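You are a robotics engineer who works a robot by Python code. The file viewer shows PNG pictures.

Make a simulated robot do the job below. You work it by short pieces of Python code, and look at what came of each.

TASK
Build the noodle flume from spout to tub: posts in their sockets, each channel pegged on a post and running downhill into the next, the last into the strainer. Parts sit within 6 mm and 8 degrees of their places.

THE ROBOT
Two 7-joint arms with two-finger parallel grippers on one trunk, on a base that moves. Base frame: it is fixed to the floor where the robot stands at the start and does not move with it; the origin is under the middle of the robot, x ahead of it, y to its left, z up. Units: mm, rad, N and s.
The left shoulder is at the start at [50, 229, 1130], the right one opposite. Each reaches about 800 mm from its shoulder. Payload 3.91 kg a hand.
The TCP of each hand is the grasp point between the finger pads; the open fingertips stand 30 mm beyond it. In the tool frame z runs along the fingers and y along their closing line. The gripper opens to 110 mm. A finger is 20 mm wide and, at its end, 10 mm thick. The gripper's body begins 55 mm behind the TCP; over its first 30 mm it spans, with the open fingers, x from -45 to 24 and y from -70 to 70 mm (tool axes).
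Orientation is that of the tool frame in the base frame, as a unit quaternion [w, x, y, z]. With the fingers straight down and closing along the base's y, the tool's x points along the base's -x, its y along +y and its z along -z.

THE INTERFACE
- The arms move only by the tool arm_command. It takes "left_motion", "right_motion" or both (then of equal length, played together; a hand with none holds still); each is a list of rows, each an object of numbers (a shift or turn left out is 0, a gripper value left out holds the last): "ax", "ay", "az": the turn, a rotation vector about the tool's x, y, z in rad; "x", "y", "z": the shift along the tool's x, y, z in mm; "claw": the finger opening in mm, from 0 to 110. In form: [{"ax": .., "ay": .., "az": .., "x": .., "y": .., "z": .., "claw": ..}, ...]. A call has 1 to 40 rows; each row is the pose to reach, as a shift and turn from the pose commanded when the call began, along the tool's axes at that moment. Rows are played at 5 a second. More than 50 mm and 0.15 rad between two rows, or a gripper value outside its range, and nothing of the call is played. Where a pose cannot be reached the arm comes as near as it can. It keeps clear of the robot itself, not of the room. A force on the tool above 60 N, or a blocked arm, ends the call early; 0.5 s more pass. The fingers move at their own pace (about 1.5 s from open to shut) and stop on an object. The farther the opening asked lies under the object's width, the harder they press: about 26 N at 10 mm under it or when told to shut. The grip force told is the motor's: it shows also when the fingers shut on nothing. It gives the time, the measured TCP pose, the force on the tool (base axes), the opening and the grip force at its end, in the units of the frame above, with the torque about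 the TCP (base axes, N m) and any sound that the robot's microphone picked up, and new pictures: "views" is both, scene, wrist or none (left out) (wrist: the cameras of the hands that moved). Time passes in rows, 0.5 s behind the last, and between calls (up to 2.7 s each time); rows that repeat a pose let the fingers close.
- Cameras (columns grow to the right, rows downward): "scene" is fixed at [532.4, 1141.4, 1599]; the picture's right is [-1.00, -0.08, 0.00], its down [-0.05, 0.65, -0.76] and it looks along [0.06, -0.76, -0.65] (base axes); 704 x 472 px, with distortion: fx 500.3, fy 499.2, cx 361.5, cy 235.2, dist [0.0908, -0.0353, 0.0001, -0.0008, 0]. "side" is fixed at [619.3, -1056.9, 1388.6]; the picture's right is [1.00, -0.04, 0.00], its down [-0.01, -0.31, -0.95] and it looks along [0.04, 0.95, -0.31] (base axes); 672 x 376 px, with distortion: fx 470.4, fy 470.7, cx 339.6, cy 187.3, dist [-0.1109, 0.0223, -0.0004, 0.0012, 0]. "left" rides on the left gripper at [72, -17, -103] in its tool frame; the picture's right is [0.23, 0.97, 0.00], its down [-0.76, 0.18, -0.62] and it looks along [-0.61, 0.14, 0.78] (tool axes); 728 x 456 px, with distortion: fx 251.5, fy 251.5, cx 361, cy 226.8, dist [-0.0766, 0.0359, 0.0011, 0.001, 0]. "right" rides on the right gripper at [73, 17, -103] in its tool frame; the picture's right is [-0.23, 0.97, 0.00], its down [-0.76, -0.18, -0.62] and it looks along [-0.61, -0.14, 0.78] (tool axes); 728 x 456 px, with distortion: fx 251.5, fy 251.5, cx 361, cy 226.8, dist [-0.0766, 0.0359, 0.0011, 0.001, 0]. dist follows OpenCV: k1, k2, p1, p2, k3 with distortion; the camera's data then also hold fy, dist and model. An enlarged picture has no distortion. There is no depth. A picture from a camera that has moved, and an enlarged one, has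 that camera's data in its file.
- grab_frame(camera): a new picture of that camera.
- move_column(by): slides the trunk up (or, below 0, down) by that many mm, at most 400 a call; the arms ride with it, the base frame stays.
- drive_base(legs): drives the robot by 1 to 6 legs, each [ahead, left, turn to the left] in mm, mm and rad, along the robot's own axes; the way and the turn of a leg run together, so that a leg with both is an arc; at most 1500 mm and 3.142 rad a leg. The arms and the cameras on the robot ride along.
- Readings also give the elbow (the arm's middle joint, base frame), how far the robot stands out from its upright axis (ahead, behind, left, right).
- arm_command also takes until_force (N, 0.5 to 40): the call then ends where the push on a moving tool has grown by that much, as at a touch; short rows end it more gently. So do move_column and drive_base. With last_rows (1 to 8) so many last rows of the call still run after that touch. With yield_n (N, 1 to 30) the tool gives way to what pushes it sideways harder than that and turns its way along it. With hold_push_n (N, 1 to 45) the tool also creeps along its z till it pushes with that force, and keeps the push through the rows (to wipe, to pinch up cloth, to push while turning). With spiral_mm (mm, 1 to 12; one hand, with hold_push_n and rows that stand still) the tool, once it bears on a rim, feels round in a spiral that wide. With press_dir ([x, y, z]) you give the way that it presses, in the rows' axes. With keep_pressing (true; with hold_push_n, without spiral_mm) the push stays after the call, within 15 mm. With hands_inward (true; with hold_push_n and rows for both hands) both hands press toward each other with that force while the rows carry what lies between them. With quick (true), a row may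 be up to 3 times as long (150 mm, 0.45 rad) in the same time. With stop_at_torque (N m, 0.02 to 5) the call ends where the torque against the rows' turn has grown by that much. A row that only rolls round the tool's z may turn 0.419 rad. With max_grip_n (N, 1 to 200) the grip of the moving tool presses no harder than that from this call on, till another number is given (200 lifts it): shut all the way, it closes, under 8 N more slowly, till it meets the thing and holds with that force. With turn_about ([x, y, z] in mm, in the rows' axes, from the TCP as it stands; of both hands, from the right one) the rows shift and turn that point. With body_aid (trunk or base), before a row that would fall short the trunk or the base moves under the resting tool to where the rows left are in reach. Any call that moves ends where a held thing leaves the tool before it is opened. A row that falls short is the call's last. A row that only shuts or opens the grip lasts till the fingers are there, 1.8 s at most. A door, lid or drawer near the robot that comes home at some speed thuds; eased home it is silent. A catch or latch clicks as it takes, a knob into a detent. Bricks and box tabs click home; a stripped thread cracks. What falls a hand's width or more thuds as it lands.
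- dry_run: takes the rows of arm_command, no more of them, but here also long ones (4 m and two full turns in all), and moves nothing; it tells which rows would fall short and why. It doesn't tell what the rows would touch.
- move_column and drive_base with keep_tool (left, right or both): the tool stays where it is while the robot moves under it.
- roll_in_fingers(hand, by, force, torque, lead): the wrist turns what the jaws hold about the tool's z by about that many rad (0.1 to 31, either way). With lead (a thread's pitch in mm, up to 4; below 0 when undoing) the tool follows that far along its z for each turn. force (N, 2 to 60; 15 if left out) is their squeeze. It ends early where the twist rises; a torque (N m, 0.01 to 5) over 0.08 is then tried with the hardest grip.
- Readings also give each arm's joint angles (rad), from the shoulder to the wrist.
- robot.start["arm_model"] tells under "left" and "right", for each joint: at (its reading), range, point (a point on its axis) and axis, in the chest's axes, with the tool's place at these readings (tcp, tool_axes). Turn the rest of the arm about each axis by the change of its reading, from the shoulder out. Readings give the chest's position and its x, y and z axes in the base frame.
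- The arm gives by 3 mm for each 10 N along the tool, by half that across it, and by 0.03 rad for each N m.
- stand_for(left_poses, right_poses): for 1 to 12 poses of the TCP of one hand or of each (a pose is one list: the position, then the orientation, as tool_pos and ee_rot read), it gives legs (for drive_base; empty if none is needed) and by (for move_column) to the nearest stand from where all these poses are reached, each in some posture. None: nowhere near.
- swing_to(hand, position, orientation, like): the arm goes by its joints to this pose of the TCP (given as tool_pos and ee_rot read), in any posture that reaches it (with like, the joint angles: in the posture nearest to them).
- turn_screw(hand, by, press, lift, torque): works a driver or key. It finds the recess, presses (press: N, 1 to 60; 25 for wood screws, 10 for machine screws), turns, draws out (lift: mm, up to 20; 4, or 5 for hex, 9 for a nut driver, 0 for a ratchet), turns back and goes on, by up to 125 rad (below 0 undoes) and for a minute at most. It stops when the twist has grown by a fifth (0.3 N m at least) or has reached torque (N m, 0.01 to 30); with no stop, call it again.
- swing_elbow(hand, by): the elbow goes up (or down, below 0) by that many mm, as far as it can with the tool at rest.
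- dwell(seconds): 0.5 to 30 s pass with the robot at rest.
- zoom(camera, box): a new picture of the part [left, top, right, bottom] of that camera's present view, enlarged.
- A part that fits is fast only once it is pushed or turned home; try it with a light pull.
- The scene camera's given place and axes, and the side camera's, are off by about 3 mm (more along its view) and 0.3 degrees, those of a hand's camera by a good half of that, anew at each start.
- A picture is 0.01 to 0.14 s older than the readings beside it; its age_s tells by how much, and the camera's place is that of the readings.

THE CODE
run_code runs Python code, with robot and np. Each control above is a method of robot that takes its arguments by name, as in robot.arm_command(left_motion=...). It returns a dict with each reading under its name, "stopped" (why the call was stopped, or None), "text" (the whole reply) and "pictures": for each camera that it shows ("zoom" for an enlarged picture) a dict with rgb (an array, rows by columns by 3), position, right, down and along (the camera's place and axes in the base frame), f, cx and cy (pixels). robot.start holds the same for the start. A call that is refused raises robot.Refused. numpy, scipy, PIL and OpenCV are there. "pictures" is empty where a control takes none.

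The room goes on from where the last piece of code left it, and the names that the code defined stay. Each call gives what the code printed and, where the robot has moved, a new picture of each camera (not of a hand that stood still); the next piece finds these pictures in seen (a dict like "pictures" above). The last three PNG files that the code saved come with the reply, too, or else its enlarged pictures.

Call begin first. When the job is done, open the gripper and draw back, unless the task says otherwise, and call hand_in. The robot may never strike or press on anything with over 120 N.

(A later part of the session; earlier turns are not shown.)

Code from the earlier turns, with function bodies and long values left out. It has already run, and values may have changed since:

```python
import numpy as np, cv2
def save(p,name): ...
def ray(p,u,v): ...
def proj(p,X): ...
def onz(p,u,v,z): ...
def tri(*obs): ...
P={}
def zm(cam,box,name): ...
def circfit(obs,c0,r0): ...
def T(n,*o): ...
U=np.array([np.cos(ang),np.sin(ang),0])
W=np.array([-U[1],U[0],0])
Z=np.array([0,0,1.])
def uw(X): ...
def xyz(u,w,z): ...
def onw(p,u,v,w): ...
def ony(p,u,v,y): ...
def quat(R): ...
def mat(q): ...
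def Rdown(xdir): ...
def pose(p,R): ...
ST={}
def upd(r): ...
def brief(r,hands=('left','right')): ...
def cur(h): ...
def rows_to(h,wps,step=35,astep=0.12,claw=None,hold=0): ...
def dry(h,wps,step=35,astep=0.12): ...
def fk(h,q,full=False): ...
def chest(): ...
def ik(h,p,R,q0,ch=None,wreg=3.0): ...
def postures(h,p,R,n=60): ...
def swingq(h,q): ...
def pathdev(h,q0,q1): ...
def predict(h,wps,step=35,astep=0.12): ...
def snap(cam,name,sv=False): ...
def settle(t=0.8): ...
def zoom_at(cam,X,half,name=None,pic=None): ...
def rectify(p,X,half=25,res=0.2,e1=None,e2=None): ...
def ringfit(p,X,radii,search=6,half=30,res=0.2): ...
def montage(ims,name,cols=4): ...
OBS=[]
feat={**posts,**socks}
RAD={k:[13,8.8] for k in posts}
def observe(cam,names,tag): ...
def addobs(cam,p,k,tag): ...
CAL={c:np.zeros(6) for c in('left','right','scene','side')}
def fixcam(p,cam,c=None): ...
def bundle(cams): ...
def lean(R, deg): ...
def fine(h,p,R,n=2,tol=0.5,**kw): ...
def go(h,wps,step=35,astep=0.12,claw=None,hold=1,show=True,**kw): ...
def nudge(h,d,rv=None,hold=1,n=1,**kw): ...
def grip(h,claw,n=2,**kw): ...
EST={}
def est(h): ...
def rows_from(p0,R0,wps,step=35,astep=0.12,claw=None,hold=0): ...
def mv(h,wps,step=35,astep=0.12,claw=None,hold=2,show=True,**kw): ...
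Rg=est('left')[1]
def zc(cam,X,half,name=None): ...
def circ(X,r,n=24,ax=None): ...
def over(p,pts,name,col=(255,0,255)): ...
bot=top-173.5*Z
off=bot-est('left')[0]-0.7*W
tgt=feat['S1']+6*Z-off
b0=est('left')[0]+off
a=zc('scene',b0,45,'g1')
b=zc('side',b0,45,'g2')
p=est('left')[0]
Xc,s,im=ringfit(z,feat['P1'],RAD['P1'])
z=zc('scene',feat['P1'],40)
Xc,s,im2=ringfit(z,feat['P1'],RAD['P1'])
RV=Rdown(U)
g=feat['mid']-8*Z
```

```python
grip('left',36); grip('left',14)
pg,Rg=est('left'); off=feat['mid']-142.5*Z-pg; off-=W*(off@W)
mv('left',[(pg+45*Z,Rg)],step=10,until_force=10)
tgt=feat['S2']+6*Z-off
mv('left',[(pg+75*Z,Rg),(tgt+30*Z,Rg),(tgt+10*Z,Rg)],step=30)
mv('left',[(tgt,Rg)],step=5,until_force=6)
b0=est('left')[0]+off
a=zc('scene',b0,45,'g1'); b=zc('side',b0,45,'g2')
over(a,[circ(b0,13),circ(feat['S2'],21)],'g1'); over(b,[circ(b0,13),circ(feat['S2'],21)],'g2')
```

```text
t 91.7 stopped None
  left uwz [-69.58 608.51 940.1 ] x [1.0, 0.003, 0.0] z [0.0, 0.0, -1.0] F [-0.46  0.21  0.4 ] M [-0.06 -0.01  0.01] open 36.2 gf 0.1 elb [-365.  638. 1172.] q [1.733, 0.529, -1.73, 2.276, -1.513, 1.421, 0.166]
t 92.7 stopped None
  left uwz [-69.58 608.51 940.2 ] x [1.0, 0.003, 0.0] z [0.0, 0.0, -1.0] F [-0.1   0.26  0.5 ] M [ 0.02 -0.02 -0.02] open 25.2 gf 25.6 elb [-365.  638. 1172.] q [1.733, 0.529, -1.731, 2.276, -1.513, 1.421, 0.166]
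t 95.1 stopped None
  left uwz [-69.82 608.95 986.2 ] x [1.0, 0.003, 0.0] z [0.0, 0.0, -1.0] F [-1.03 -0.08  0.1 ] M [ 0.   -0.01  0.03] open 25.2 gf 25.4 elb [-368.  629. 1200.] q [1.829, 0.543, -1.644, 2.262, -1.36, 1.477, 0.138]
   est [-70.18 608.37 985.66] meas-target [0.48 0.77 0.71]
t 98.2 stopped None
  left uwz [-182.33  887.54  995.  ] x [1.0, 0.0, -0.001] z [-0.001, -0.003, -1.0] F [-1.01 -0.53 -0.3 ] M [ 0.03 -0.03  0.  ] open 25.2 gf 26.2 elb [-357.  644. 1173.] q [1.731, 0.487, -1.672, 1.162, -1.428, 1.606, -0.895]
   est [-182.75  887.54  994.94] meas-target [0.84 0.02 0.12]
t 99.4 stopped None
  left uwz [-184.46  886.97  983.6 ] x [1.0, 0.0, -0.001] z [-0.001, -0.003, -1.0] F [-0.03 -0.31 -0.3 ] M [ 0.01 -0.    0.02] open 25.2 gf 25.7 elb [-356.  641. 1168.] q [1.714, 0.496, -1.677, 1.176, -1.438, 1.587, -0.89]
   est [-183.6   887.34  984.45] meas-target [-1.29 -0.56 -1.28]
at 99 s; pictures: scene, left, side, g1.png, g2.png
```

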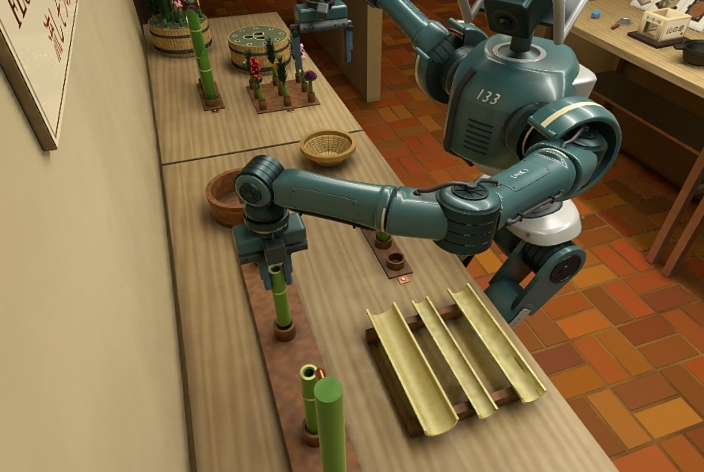

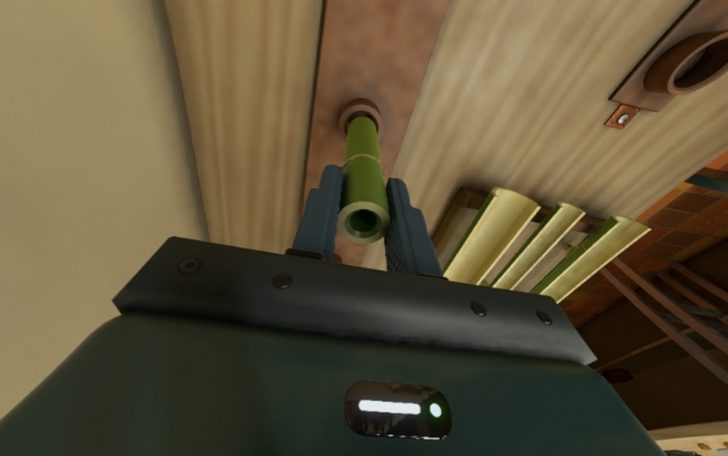

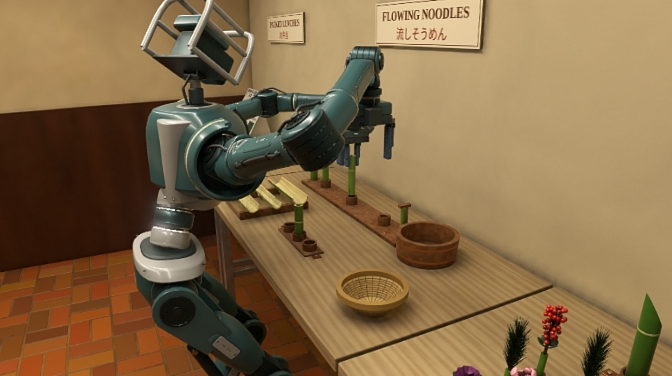

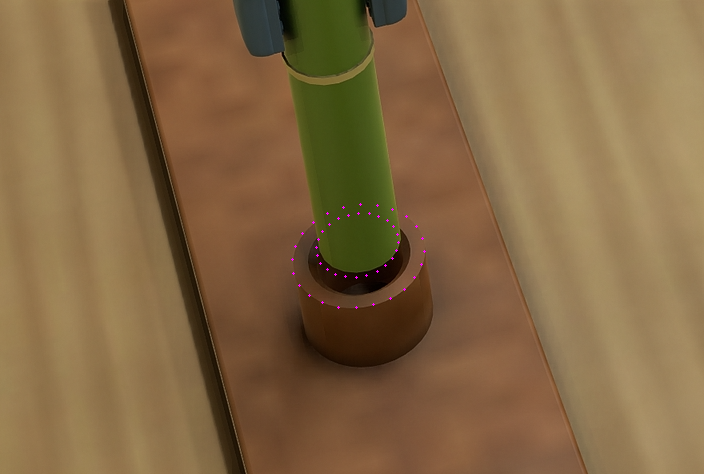

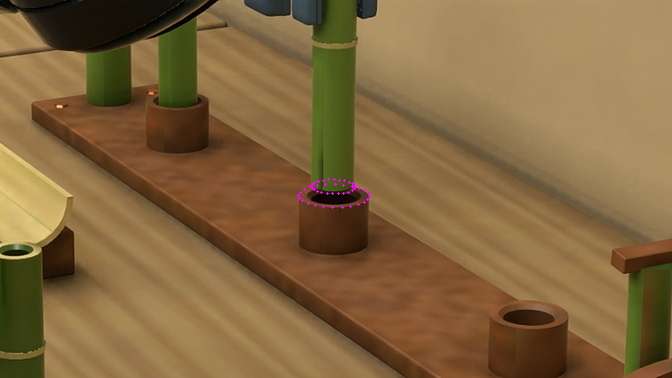

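```python
p=est('left')[0]
r=mv('left',[(p-42*Z,Rg)],step=3,until_force=8,hold=0)
settle(); zb=cur('left')[0][2]+off[2]; print('bottom z',zb)
if zb<817:
    grip('left',55); p=est('left')[0]
    mv('left',[(p+70*Z,Rg)],step=20)
    mv('left',[(xyz(-300,680,1060),Rg)])
```

```text
t 102.9 stopped stopped in row 14 (left hand): the force on the tool changed by as much as was asked; the commanded pose now lies on the row's line, as far along as the tool got
  left uwz [-181.72  887.93  948.3 ] x [1.0, 0.0, -0.001] z [-0.001, -0.003, -1.0] F [-0.2  -0.68  1.  ] M [ 0.06  0.03 -0.03] open 25.2 gf 25.9 elb [-358.  645. 1149.] q [1.655, 0.497, -1.691, 1.187, -1.47, 1.525, -0.883]
   est [-181.72  887.93  948.3 ] meas-target [1.88 0.59 5.85]
    ["stopped in row 14 (left hand): the force on the tool changed by as much as was asked; the commanded pose now lies on the row's line, as far along as the tool got"]
bottom z 813.8955087220461
t 104.7 stopped None
  left uwz [-183.66  887.27  947.3 ] x [1.0, 0.0, -0.001] z [-0.001, -0.003, -1.0] F [0.26 0.32 0.  ] M [-0.01  0.04  0.01] open 55.0 gf 0.1 elb [-359.  642. 1150.] q [1.653, 0.499, -1.693, 1.187, -1.47, 1.524, -0.885]
t 106.0 stopped None
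  left uwz [-181.88  888.55 1018.1 ] x [1.0, 0.0, -0.001] z [-0.001, -0.003, -1.0] F [1.11 0.27 0.3 ] M [ 0.02 -0.02  0.02] open 55.0 gf 0.1 elb [-352.  639. 1183.] q [1.758, 0.48, -1.646, 1.141, -1.422, 1.651, -0.902]
   est [-181.8   888.24 1018.2 ] meas-target [-0.16  0.62 -0.2 ]
t 108.1 stopped None
  left uwz [-304.03  680.05 1057.6 ] x [1.0, 0.0, 0.001] z [0.001, 0.006, -1.0] F [ 0.15 -0.4  -0.2 ] M [-0.01 -0.02 -0.02] open 55.0 gf 0.1 elb [-514.  479. 1170.] q [1.909, 1.234, -1.553, 2.066, -1.309, 1.806, -0.702]
   est [-302.01  680.03 1058.8 ] meas-target [-4.03  0.05 -2.4 ]
at 108 s; pictures: scene, left, side
```

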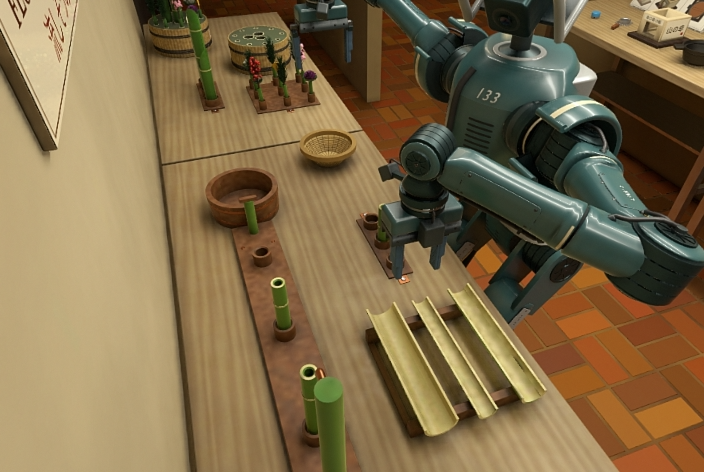

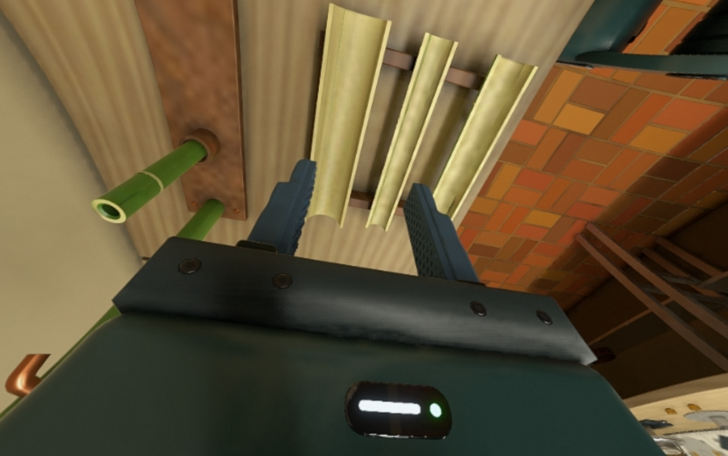

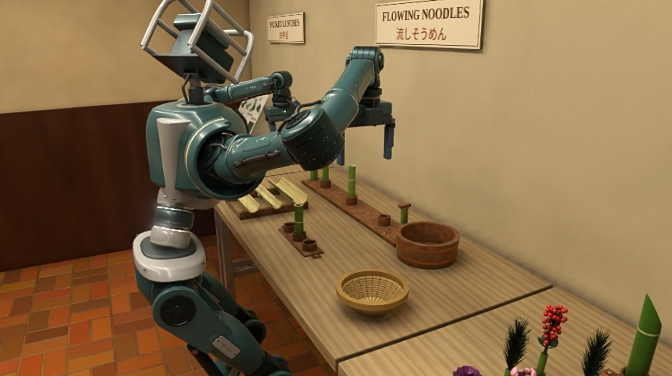

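```python
RR=Rdown(-U); EST.pop('right',None)
g=feat['short']-8*Z
mv('right',[(xyz(100,660,1040),RR)],claw=55); settle(); observe('right',['short','S3'],'G')
mv('right',[(g+75*Z,RR)]); mv('right',[(g+70*Z,RR)]); observe('right',['short','S3','S2'],'H')
mv('right',[(g,RR)],step=15,until_force=8)
montage([o['im'] for o in OBS[-5:]],'m.png',5)
```

```text
t 110.3 stopped None
  right uwz [ 101.01  658.36 1037.1 ] x [-1.0, -0.0, 0.0] z [0.0, 0.0, -1.0] F [ 1.06  0.4  -0.8 ] M [-0.01 -0.   -0.03] open 54.6 gf 0.2 elb [ 385.  578. 1288.] q [2.241, 0.571, -1.951, 2.096, -1.075, 1.325, -0.223]
   est [ 100.5   659.18 1038.55] meas-target [ 1.01 -1.64 -2.9 ]
32 G short [  9.11 609.5  917.36] 0.969
t 112.4 stopped None
  right uwz [  3.84 606.81 984.6 ] x [-1.0, -0.0, 0.0] z [0.0, 0.0, -1.0] F [-0.11  0.49  0.4 ] M [0.01 0.   0.02] open 54.6 gf 0.1 elb [ 277.  619. 1295.] q [2.166, 0.213, -1.922, 2.1, -1.133, 1.129, 0.106]
   est [  4.27 607.7  984.44] meas-target [-0.65 -1.34  0.24]
t 113.0 stopped None
  right uwz [  4.97 607.84 979.4 ] x [-1.0, -0.0, -0.001] z [0.001, -0.002, -1.0] F [0.7  0.34 0.2 ] M [-0.03  0.03  0.03] open 54.6 gf 0.0 elb [ 279.  622. 1293.] q [2.157, 0.209, -1.934, 2.101, -1.147, 1.119, 0.11]
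   est [  4.61 608.07 979.37] meas-target [ 0.48 -0.31  0.04]
33 H short [  7.36 607.51 917.36] 0.958
34 H S3 [ 36.9  880.91 844.28] 0.963
t 116.4 stopped None
  right uwz [  2.19 608.98 911.  ] x [-1.0, -0.0, 0.0] z [0.0, 0.0, -1.0] F [-0.14  0.17 -0.4 ] M [0.   0.01 0.  ] open 54.6 gf 0.1 elb [ 256.  642. 1263.] q [2.047, 0.133, -2.073, 2.101, -1.326, 0.983, 0.197]
   est [  3.91 608.35 909.77] meas-target [-2.3   0.84  1.64]
at 116 s; pictures: scene, right, side, m.png
```

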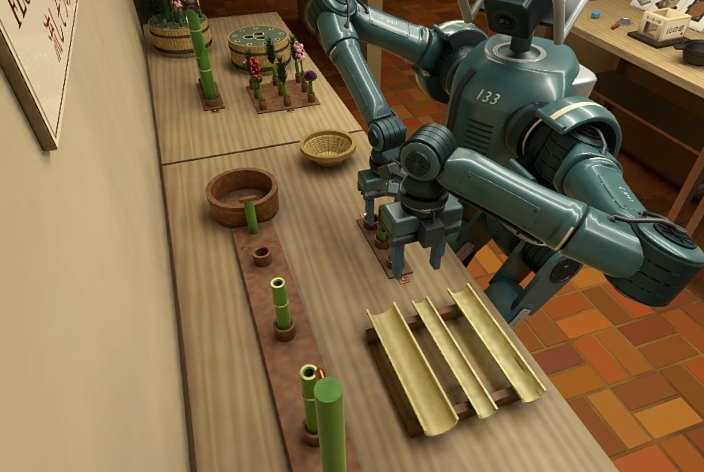

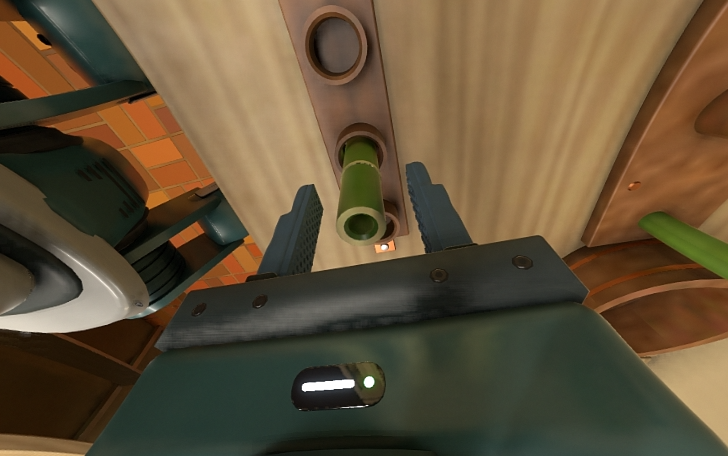

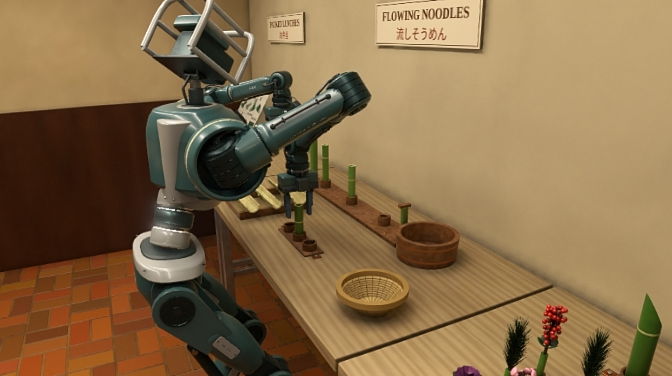

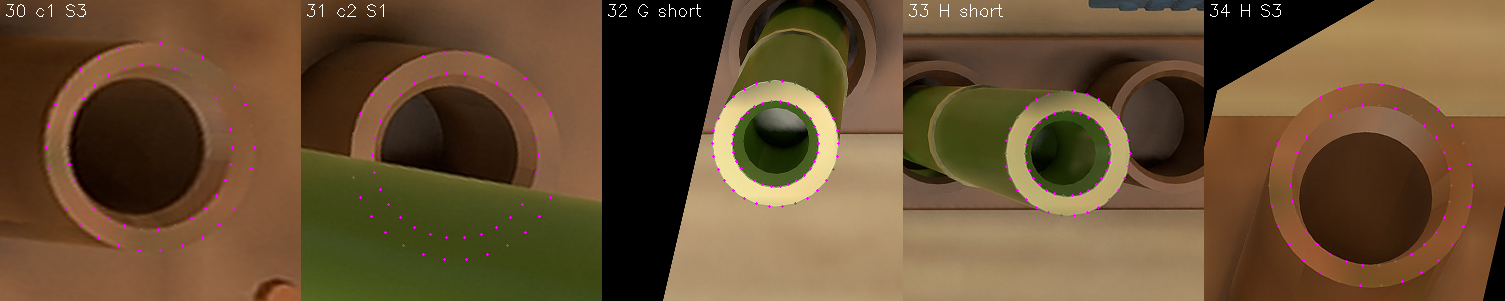

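```python
grip('right',36); grip('right',14)
pg,Rg=est('right'); off=feat['short']-111.4*Z-pg; off-=W*(off@W)
mv('right',[(pg+45*Z,Rg)],step=10,until_force=10)
tgt=feat['S3']+6*Z-off
mv('right',[(pg+75*Z,Rg),(tgt+30*Z,Rg),(tgt+10*Z,Rg)],step=30)
mv('right',[(tgt,Rg)],step=5,until_force=6)
b0=est('right')[0]+off
a=zc('scene',b0,45,'g1'); b=zc('side',b0,45,'g2')
over(a,[circ(b0,13),circ(feat['S3'],21)],'g1'); over(b,[circ(b0,13),circ(feat['S3'],21)],'g2')
```

```text
t 117.4 stopped None
  right uwz [  2.15 608.89 911.  ] x [-1.0, -0.0, 0.0] z [0.0, 0.0, -1.0] F [ 0.   0.  -0.5] M [-0.02  0.01 -0.01] open 35.3 gf 0.1 elb [ 256.  642. 1263.] q [2.047, 0.133, -2.073, 2.101, -1.326, 0.983, 0.197]
t 118.4 stopped None
  right uwz [  2.19 608.98 910.9 ] x [-1.0, -0.0, 0.0] z [0.0, 0.0, -1.0] F [-0.2   0.53 -0.2 ] M [-0.02 -0.08 -0.02] open 25.5 gf 26.4 elb [ 256.  642. 1263.] q [2.047, 0.131, -2.073, 2.101, -1.326, 0.983, 0.197]
t 120.8 stopped None
  right uwz [  2.4  610.42 955.  ] x [-1.0, -0.0, 0.0] z [0.0, 0.0, -1.0] F [-0.59  0.16 -0.7 ] M [-0.02 -0.    0.01] open 25.5 gf 25.7 elb [ 269.  627. 1283.] q [2.115, 0.185, -1.979, 2.105, -1.213, 1.075, 0.14]
   est [  3.54 608.87 954.83] meas-target [-1.51  2.07  0.23]
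t 123.7 stopped None
  right uwz [ 32.28 887.19 964.7 ] x [-1.0, -0.003, 0.001] z [-0.001, 0.002, -1.0] F [-1.06 -0.4  -0.4 ] M [-0.04 -0.02  0.  ] open 25.5 gf 26.2 elb [ 232.  667. 1194.] q [1.803, 0.058, -1.977, 0.932, -1.145, 1.407, -0.785]
   est [ 32.65 887.51 964.4 ] meas-target [-0.73 -0.64  0.61]
t 124.9 stopped None
  right uwz [ 33.27 888.4  955.4 ] x [-1.0, -0.0, 0.0] z [0.0, 0.0, -1.0] F [-0.56 -0.51 -0.2 ] M [-0.02  0.01  0.01] open 25.5 gf 25.4 elb [ 232.  664. 1191.] q [1.789, 0.059, -1.983, 0.937, -1.154, 1.391, -0.782]
   est [ 33.1  888.02 954.53] meas-target [0.25 0.57 1.31]
at 125 s; pictures: scene, right, side, g1.png, g2.png
```

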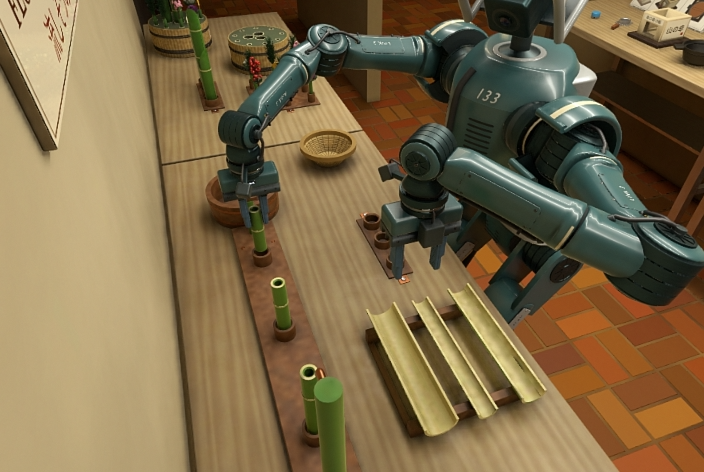

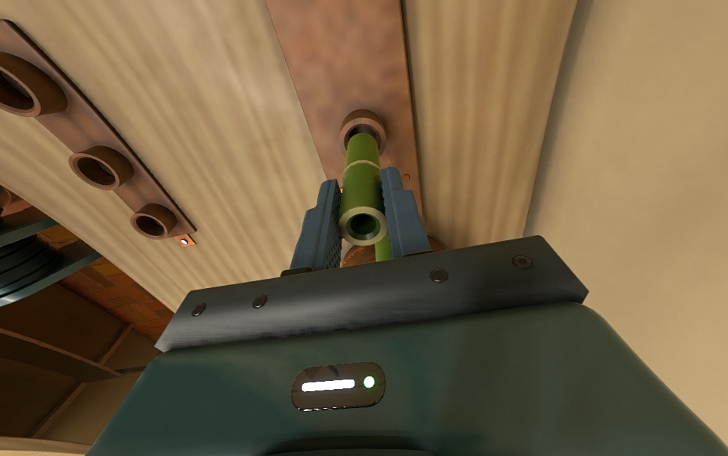

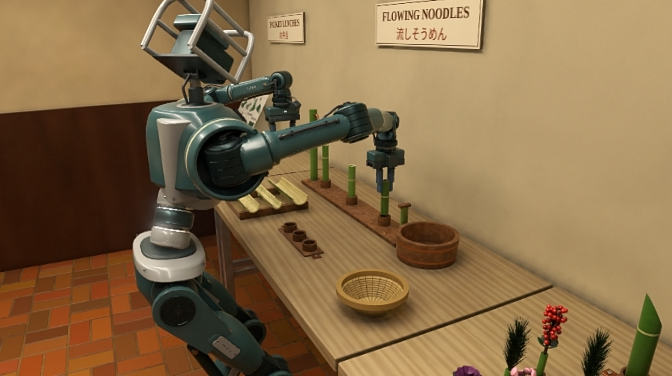

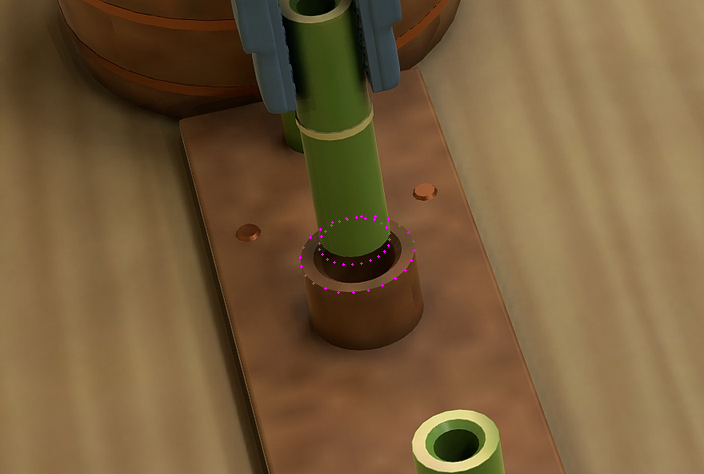

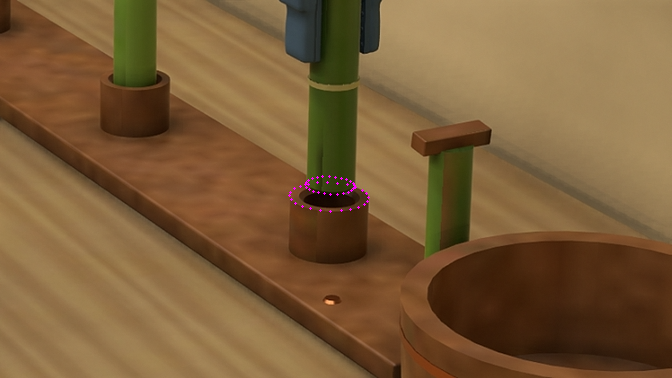

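```python
p=est('right')[0]-1.2*U-0.4*W
r=mv('right',[(p-2*Z,Rg),(p-44*Z,Rg)],step=3,until_force=8,hold=0)
settle(); zb=cur('right')[0][2]+off[2]; print('bottom z',zb)
if zb<817:
    grip('right',55); p=est('right')[0]
    mv('right',[(p+80*Z,Rg)],step=20)
    feat['P3']=feat['S3']+(925.6-844.2)*Z; RAD['P3']=RAD['tall']
    feat['P2']=feat['S2']+(956.8-844.2)*Z; RAD['P2']=RAD['tall']
    n0=len(OBS)
    settle(); observe('right',['P3'],'I')
    mv('right',[(xyz(0,820,1040),Rdown(-W))]); settle(); observe('right',['P3','P2','P1'],'J')
    mv('right',[(xyz(-60,760,1040),Rdown(-U))]); settle(); observe('right',['P3','P2'],'K')
    observe('scene',['P1','P2','P3'],'sc'); observe('side',['P1','P2','P3'],'sd'); observe('left',['P1'],'l')
    montage([o['im'] for o in OBS[n0:]],'m.png',5)
```

```text
t 128.6 stopped stopped in row 15 (right hand): the force on the tool changed by as much as was asked; the commanded pose now lies on the row's line, as far along as the tool got
  right uwz [ 30.9  888.26 917.2 ] x [-1.0, -0.0, 0.0] z [0.0, 0.0, -1.0] F [0.28 0.86 0.5 ] M [0.03 0.01 0.  ] open 25.5 gf 26.2 elb [ 229.  669. 1171.] q [1.726, 0.049, -2.0, 0.927, -1.187, 1.335, -0.778]
   est [ 30.9  888.26 917.2 ] meas-target [-1.    0.64  6.67]
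    ["stopped in row 15 (right hand): the force on the tool changed by as much as was asked; the commanded pose now lies on the row's line, as far along as the tool got"]
bottom z 813.3910980526266
t 130.3 stopped None
  right uwz [ 32.48 887.87 917.9 ] x [-1.0, -0.0, 0.0] z [0.0, 0.0, -1.0] F [-0.5   0.11  0.4 ] M [-0.02 -0.01  0.  ] open 55.5 gf 0.0 elb [ 230.  670. 1170.] q [1.724, 0.049, -2.002, 0.927, -1.187, 1.333, -0.778]
t 131.8 stopped None
  right uwz [ 31.65 887.48 996.6 ] x [-1.0, -0.0, 0.001] z [-0.001, 0.002, -1.0] F [ 0.88 -0.73 -0.3 ] M [-0.02 -0.01 -0.01] open 55.5 gf 0.1 elb [ 227.  661. 1205.] q [1.843, 0.052, -1.936, 0.908, -1.14, 1.473, -0.792]
   est [ 31.27 887.87 996.9 ] meas-target [ 0.75 -0.78 -0.6 ]
35 I P3 [ 36.1  887.86 925.68] 0.962
t 135.9 stopped None
  right uwz [   0.97  820.36 1042.  ] x [0.003, -1.0, -0.0] z [-0.002, 0.0, -1.0] F [ 0.54 -0.02  0.4 ] M [-0.01  0.02 -0.03] open 55.5 gf 0.0 elb [ 255.  656. 1227.] q [1.897, 0.134, -1.749, 1.223, -1.222, 1.559, -2.089]
   est [   0.32  820.12 1040.67] meas-target [0.97 0.36 2.  ]
36 J P3 [ 34.24 887.12 925.68] 0.965
37 J P2 [-176.63  885.52  957.07] 0.957
t 140.0 stopped None
  right uwz [ -60.05  758.72 1039.6 ] x [-1.0, 0.004, 0.002] z [-0.002, -0.001, -1.0] F [-0.13 -0.05  1.1 ] M [0.02 0.01 0.  ] open 55.5 gf 0.0 elb [ 211.  639. 1269.] q [2.049, 0.002, -1.888, 1.339, -1.026, 1.405, -0.358]
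   est [ -60.01  759.68 1039.9 ] meas-target [-0.05 -1.28 -0.4 ]
38 K P3 [ 34.29 884.14 925.68] 0.965
39 sc P1 [-404.31  885.38  988.03] 0.989
40 sc P2 [-186.69  885.5   957.07] 0.991
41 sc P3 [ 31.26 886.27 925.68] 0.993
42 sd P1 [-400.29  886.32  988.03] 0.791
43 sd P2 [-185.71  885.24  957.07] 0.988
44 sd P3 [ 31.48 886.37 925.68] 0.991
45 l P1 [-398.93  886.16  988.03] 0.99
at 141 s; pictures: scene, right, side, m.png
```

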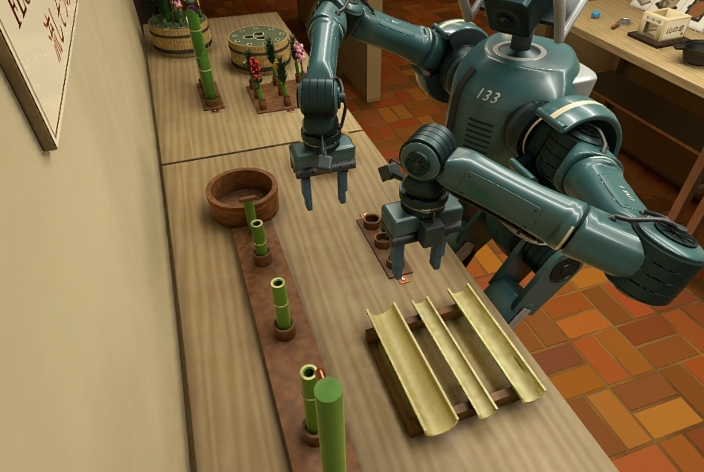

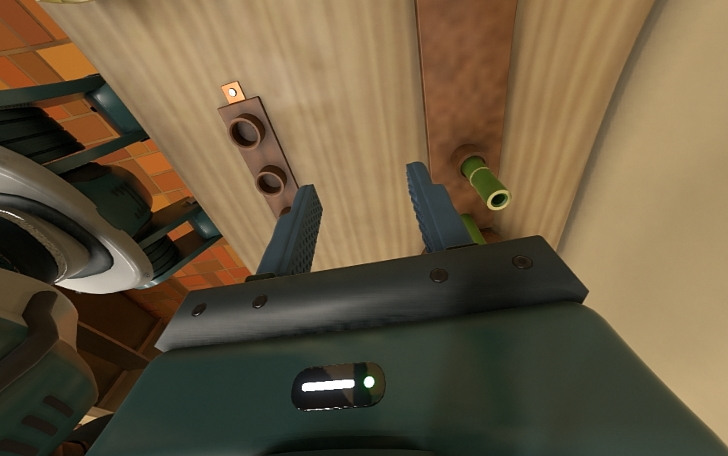

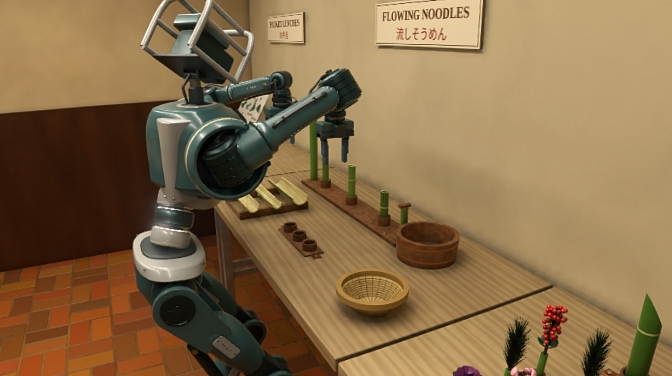

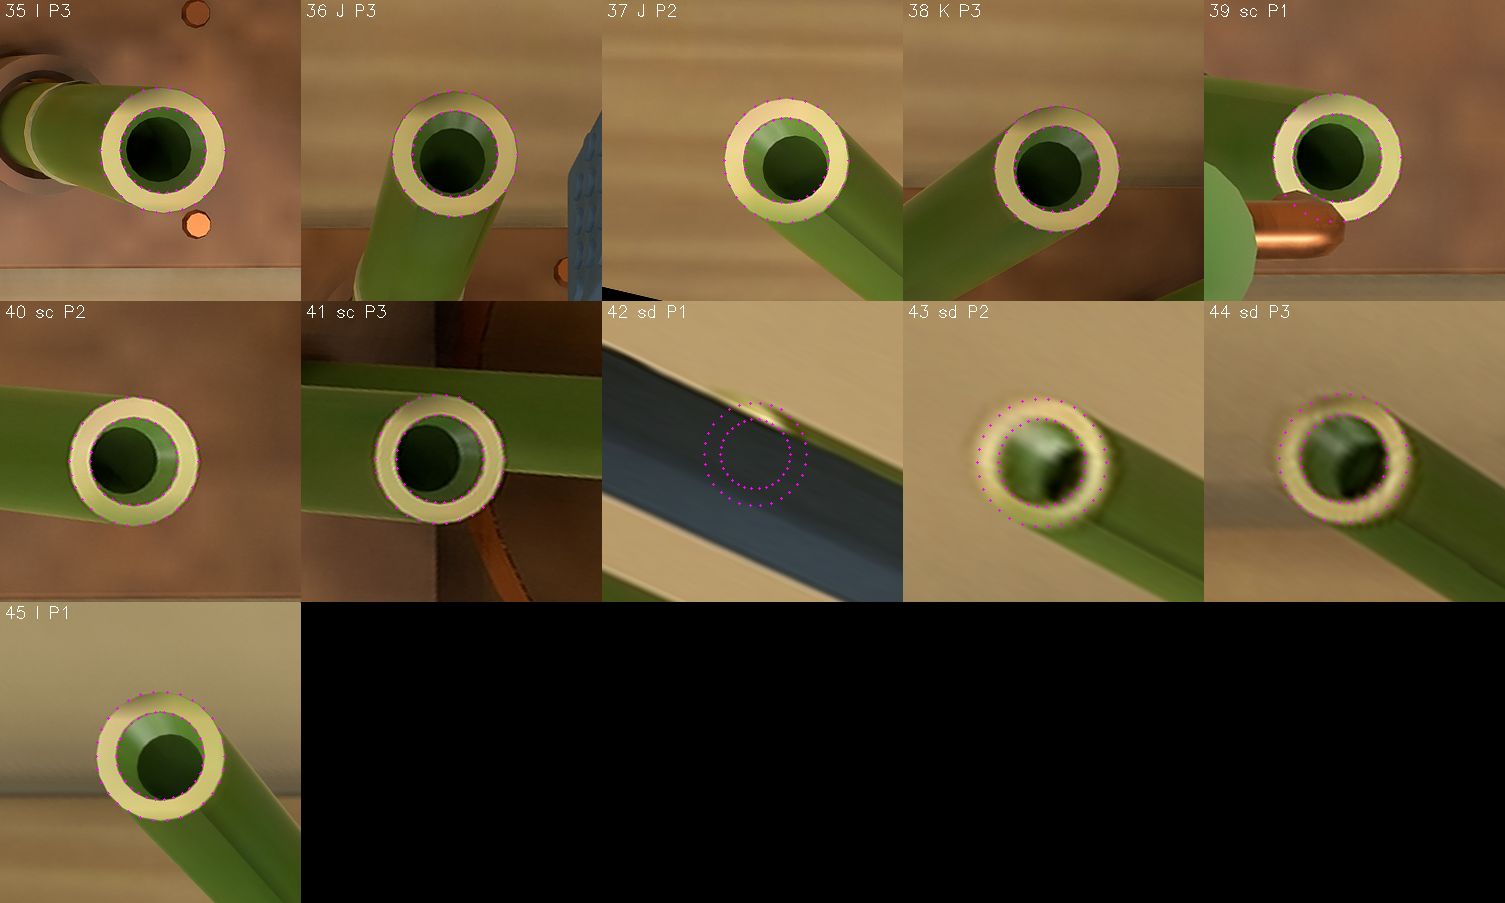

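```python
OBS[42]['bad']=True
F,Cc=bundle(['left','right','scene','side']); CAL.update(Cc); feat.update(F)
def fx(n,cam): return fixcam(P[n],cam)
so,_=circfit([(fx('e1','scene'),[(113,185),(338,68),(559,175),(338,297)]),(fx('e2','side'),[(126,150),(335,48),(543,162),(335,261)])],[730,-126,860],80); print('strainer',uw(so[:3]),so[3])
sb,_=circfit([(fx('e1','scene'),[(338,333),(115,228),(559,214)]),(fx('e2','side'),[(335,291),(127,186),(541,196)])],[730,-126,840],80); print('strainer rim bottom',uw(sb[:3]),sb[3])
tb,_=circfit([(fx('d3','scene'),[(148,188),(335,80),(467,150),(270,259)]),(fx('d2','side'),[(237,186),(345,144),(479,198),(370,239)])],[900,150,870],80); print('tub',uw(tb[:3]),tb[3])
def tips(h):
    p,R=cur(h); o=ST[h+'_opening']/2
    return np.array([p+R@np.array([x,s*y,30]) for s in(-1,1) for x in(-10,10) for y in(o,o+10)])
t=tips('right'); a=zc('side',t.mean(0),45); over(a,[t],'g1'); a=zc('scene',t.mean(0),45); over(a,[t],'g2')
t=tips('left'); a=zc('scene',t.mean(0),45); over(a,[t],'g3')
```

```text
tall [ 79.71 608.18 977.76] [0.16 0.18 1.15]
short [  4.69 608.04 915.61] [0.12 0.13 1.15]
mid [-70.59 608.03 946.61] [0.14 0.17 1.15]
S1 [-401.15  886.88  842.02] [0.2  0.33 1.24]
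S2 [-183.34  887.6   842.44] [0.19 0.24 1.21]
S3 [ 33.9  887.8  842.33] [0.15 0.17 1.18]
P1 [-400.32  886.81  984.68] [0.28 0.5  1.2 ]
P3 [ 34.39 887.51 923.03] [0.21 0.21 1.18]
P2 [-183.26  886.41  953.74] [0.21 0.38 1.17]
left [-1.3  -0.16  2.79] [0.23 0.14 0.03]
right [-1.37 -0.99 -4.93] [ 0.08  0.26 -0.09]
scene [-2.7   0.06  4.94] [-0.04  0.02  0.08]
side [-1.37 -2.39  2.42] [-0.2   0.15  0.04]
res mm [ 1.  -0.1  0.6  0.3  0.6  0.2 -0.3 -0.3 -0.6  0.1 -0.2 -0.3  0.2 -0.2
 -0.2  0.  -0.4  0.1  0.7 -0.5 -0.2  0.4  0.1 -0.3 -0.7  0.4  0.4 -0.3
 -0.2  0.3 -0.4  0.3 -0.3 -0.1  0.  -0.2 -0.1 -0.1 -0.  -0.1  0.   0.
 -0.   0.   0.2 -0.2  0.1  0.1  0.4 -0.2 -0.2 -0.  -0.3 -0.2  0.3  0.4
 -0.3 -0.2 -0.2 -0.   0.5 -0.9  0.2 -0.5 -0.2 -0.1  0.6  0.6 -0.2  0.7
 -0.6  0.2  0.   0.   0.4  0.2 -0.2 -0.1 -0.7  0.   0.2  0.2 -0.  -0. ]
strainer [416.61 616.55 855.06] 81.9054113213101
strainer rim bottom [415.3  617.28 841.08] 81.71769906350575
tub [259.34 887.9  868.9 ] 74.49863920977336
at 141 s; pictures: g1.png, g2.png, g3.png
```

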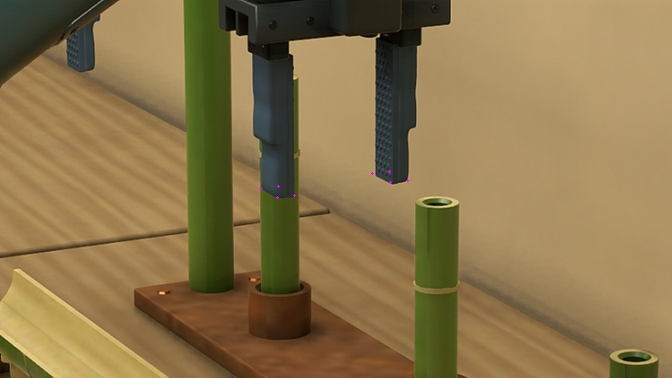

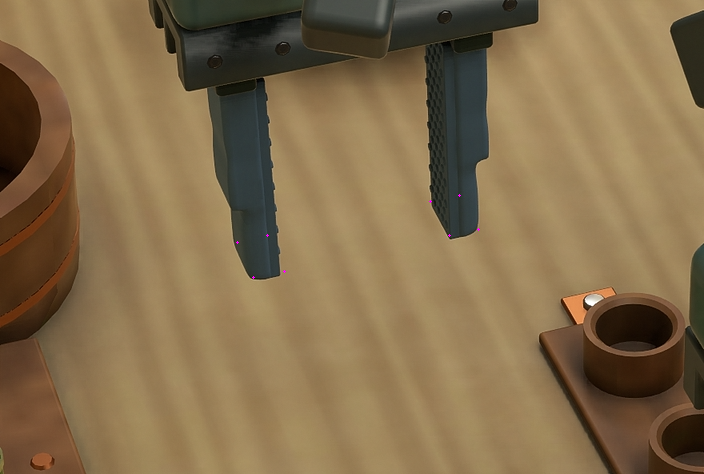

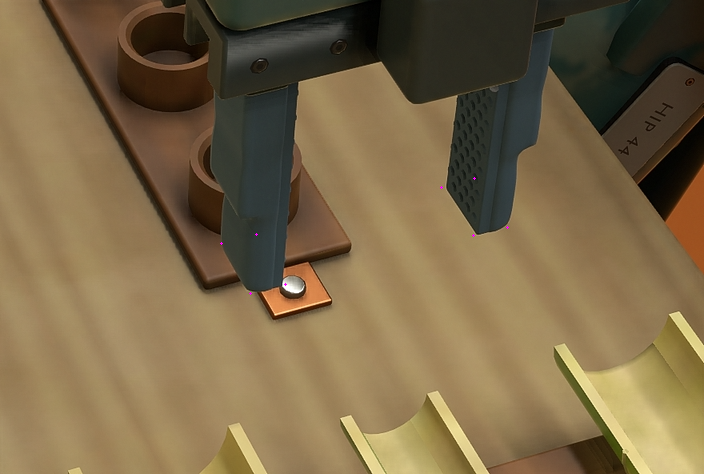

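```python
SC=xyz(416.5,616.6,855.0); TC=xyz(259.3,887.9,869.0)
gS=SC-76*W+18*Z
wps=[(xyz(200,680,1040),RR),(gS+70*Z,RR)]
dry('right',wps+[(gS,RR)])
mv('right',wps,claw=42); mv('right',[(gS+50*Z,RR)])
z=zc('right',SC,110); Xc,s,im=ringfit(z,SC,[70,82],search=4,half=95,res=0.4); print(uw(Xc),s); montage([im],'m.png')
```

```text
every row is in reach
t 144.6 stopped None
  right uwz [416.24 541.94 945.3 ] x [-1.0, -0.0, 0.0] z [0.0, 0.0, -1.0] F [-0.11  0.49  0.3 ] M [-0.02 -0.    0.  ] open 42.4 gf 0.1 elb [ 523.  262. 1075.] q [2.025, 1.984, -1.89, 2.395, -1.618, 1.768, -1.14]
   est [416.37 541.27 944.15] meas-target [-0.26  1.34  2.3 ]
t 145.2 stopped None
  right uwz [417.92 541.29 923.2 ] x [-1.0, 0.002, 0.0] z [0.0, 0.0, -1.0] F [ 1.08 -0.05 -0.5 ] M [ 0.01  0.   -0.01] open 42.4 gf 0.1 elb [ 519.  258. 1078.] q [1.983, 1.997, -1.946, 2.393, -1.681, 1.693, -1.152]
   est [416.97 540.83 923.07] meas-target [1.42 0.69 0.2 ]
[416.45 617.78 855.  ] 0.9986950806203403
at 145 s; pictures: scene, right, side, m.png
```

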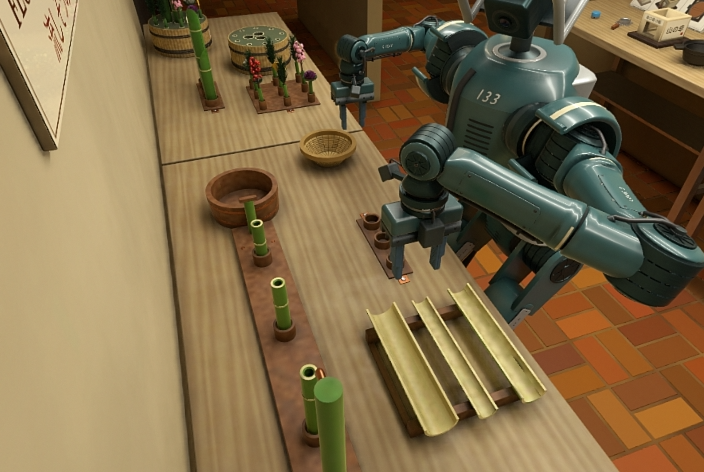

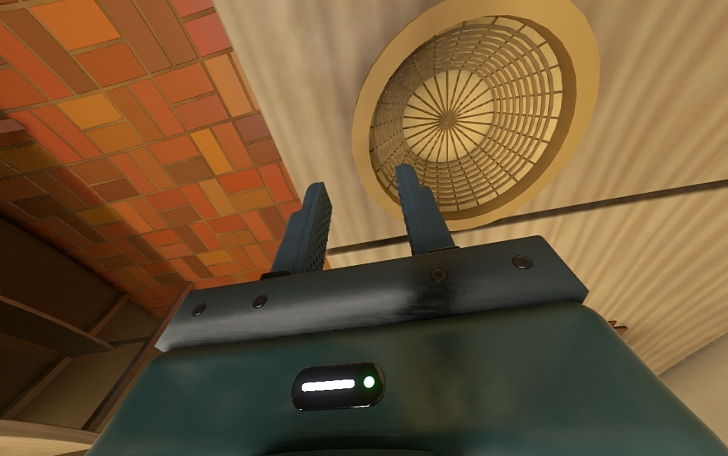

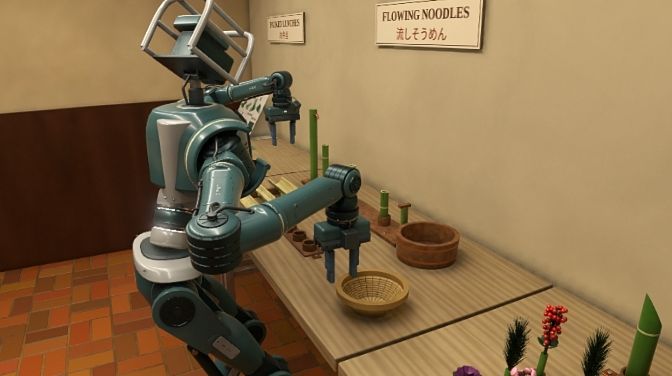

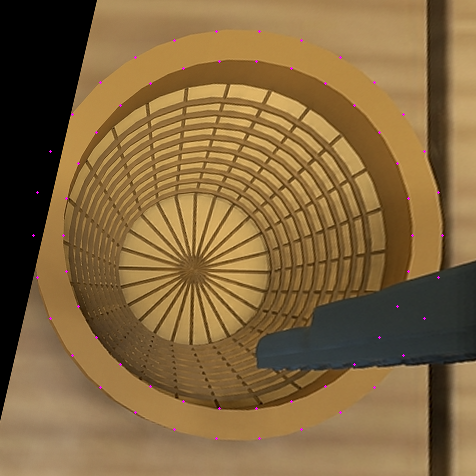

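```python
SC=xyz(416.5,617.2,855.0); gS=SC-75.7*W+18*Z
mv('right',[(gS,RR)],step=8,until_force=4,claw=32)
a=zc('side',gS-25*Z,45); over(a,[],'g1')
grip('right',18); grip('right',0,n=3)
pg,Rg=est('right'); offS=SC-pg
mv('right',[(pg+25*Z,Rg)],step=5); settle(); brief(ST,('right',))
c=est('right')[0]+offS
a=zc('side',c,90); over(a,[circ(c,82,48)],'g2')
a=zc('scene',c,90); over(a,[circ(c,82,48)],'g3')
```

```text
t 147.8 stopped None
  right uwz [417.19 540.64 872.5 ] x [-1.0, 0.002, 0.0] z [0.0, 0.0, -1.0] F [-0.75 -0.21 -0.6 ] M [-0.01  0.04 -0.03] open 32.6 gf 0.1 elb [ 520.  255. 1082.] q [1.939, 1.997, -2.129, 2.365, -1.833, 1.525, -1.157]
   est [416.67 541.28 872.88] meas-target [ 0.69 -0.86 -0.5 ]
t 148.6 stopped None
  right uwz [417.15 540.55 872.4 ] x [-1.0, 0.002, 0.0] z [0.0, 0.0, -1.0] F [0.44 0.24 0.5 ] M [-0.01  0.02 -0.01] open 18.3 gf 0.0 elb [ 520.  255. 1082.] q [1.937, 1.998, -2.129, 2.365, -1.833, 1.524, -1.157]
t 149.8 stopped None
  right uwz [417.15 540.55 872.4 ] x [-1.0, 0.002, 0.0] z [0.0, 0.0, -1.0] F [ 0.42  0.69 -0.4 ] M [ 0.02  0.04 -0.01] open 0.0 gf 18.4 elb [ 520.  255. 1082.] q [1.937, 1.998, -2.129, 2.365, -1.833, 1.524, -1.157]
t 151.3 stopped None
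  right uwz [417.77 541.91 897.5 ] x [-1.0, 0.002, 0.0] z [0.0, 0.0, -1.0] F [ 0.   -1.21  0.1 ] M [0.   0.01 0.01] open 0.0 gf 18.7 elb [ 519.  260. 1082.] q [1.95, 1.997, -2.037, 2.382, -1.761, 1.6, -1.155]
   est [416.95 541.44 897.78] meas-target [ 1.09  0.63 -0.38]
t 152.1 stopped None
  right uwz [417.77 541.69 897.2 ] x [-1.0, 0.002, 0.0] z [0.0, 0.0, -1.0] F [-0.58 -0.07  0.  ] M [-0.01  0.    0.04] open 0.0 gf 18.6 elb [ 519.  260. 1082.] q [1.95, 1.997, -2.037, 2.382, -1.761, 1.6, -1.155]
at 152 s; pictures: scene, right, side, g1.png, g2.png, g3.png
```

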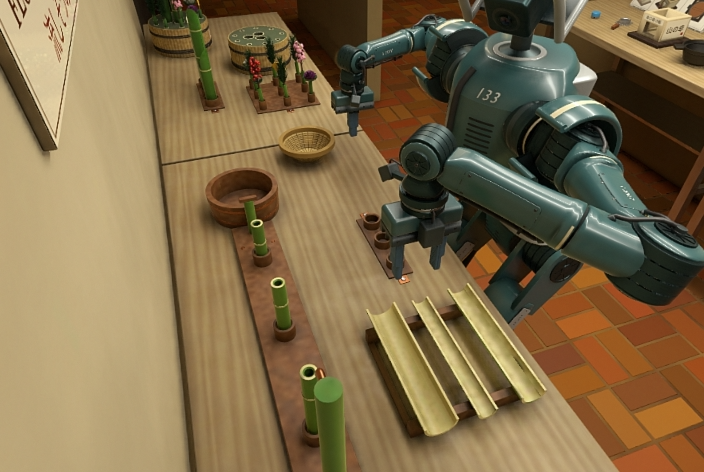

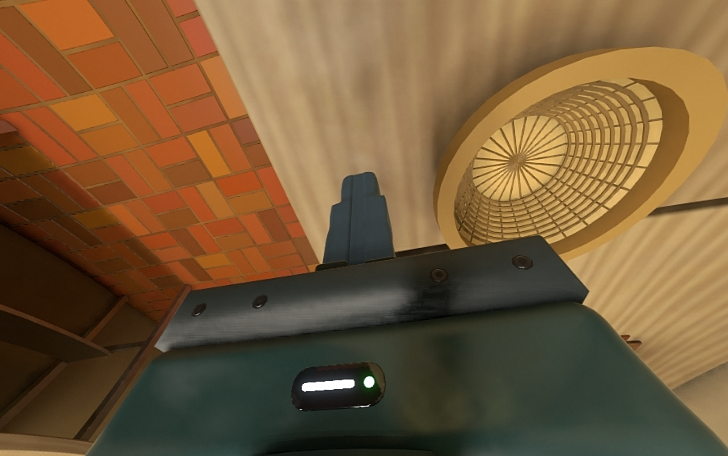

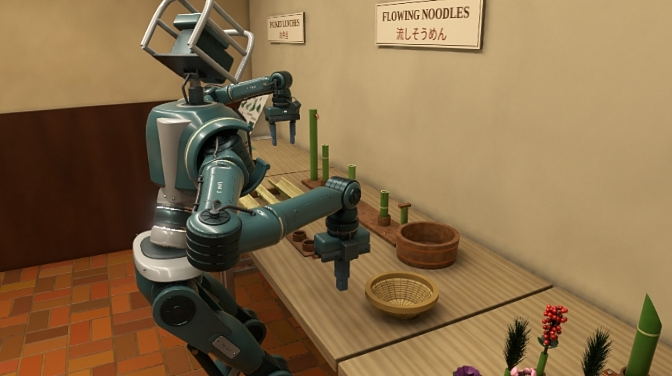

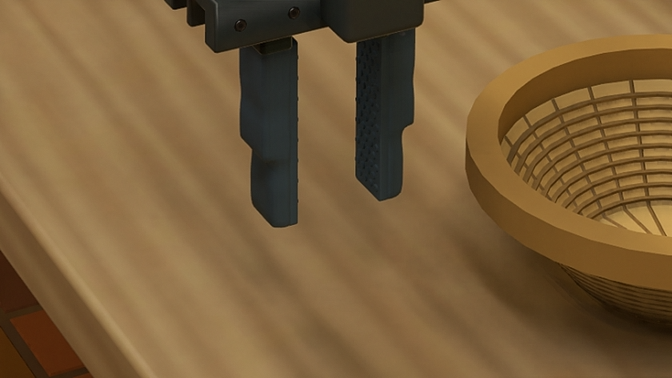

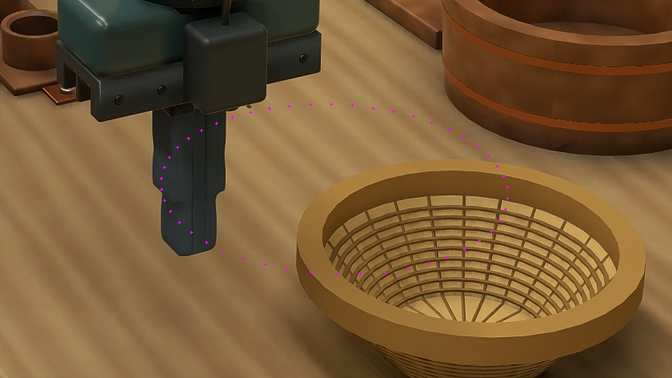

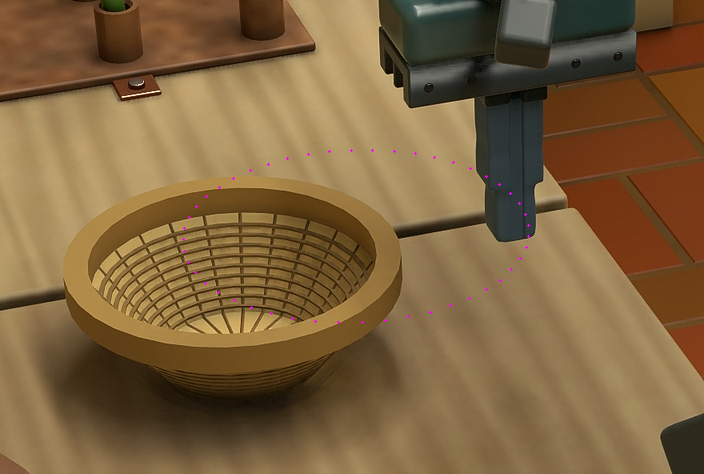

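```python
c0=xyz(416,680,855)
ims=[]
for cam in('scene','side'):
    z=zc(cam,c0,95); Xc,s,im=ringfit(z,c0,[70,82],search=12,half=105,res=0.4); print(cam,uw(Xc),s); ims.append(im)
montage(ims,'m.png')
mv('right',[(xyz(400,560,960),RR)],claw=30)
z=zc('right',c0-20*Z,110); save(z,'g1.png')
print(r['text'] if False else '')
```

```text
scene [418.95 671.82 855.  ] 0.9969058137289559
side [419.61 689.72 855.  ] 0.9905161671933358
t 153.0 stopped None
  right uwz [401.47 560.48 956.7 ] x [-1.0, 0.002, -0.002] z [0.002, 0.001, -1.0] F [-0.4   1.06  0.8 ] M [-0.01  0.02  0.  ] open 29.9 gf 0.0 elb [ 531.  296. 1093.] q [2.023, 1.876, -1.869, 2.382, -1.562, 1.759, -1.045]
   est [400.37 560.12 959.17] meas-target [ 1.47  0.48 -3.3 ]
at 153 s; pictures: scene, right, side, m.png, g1.png
```

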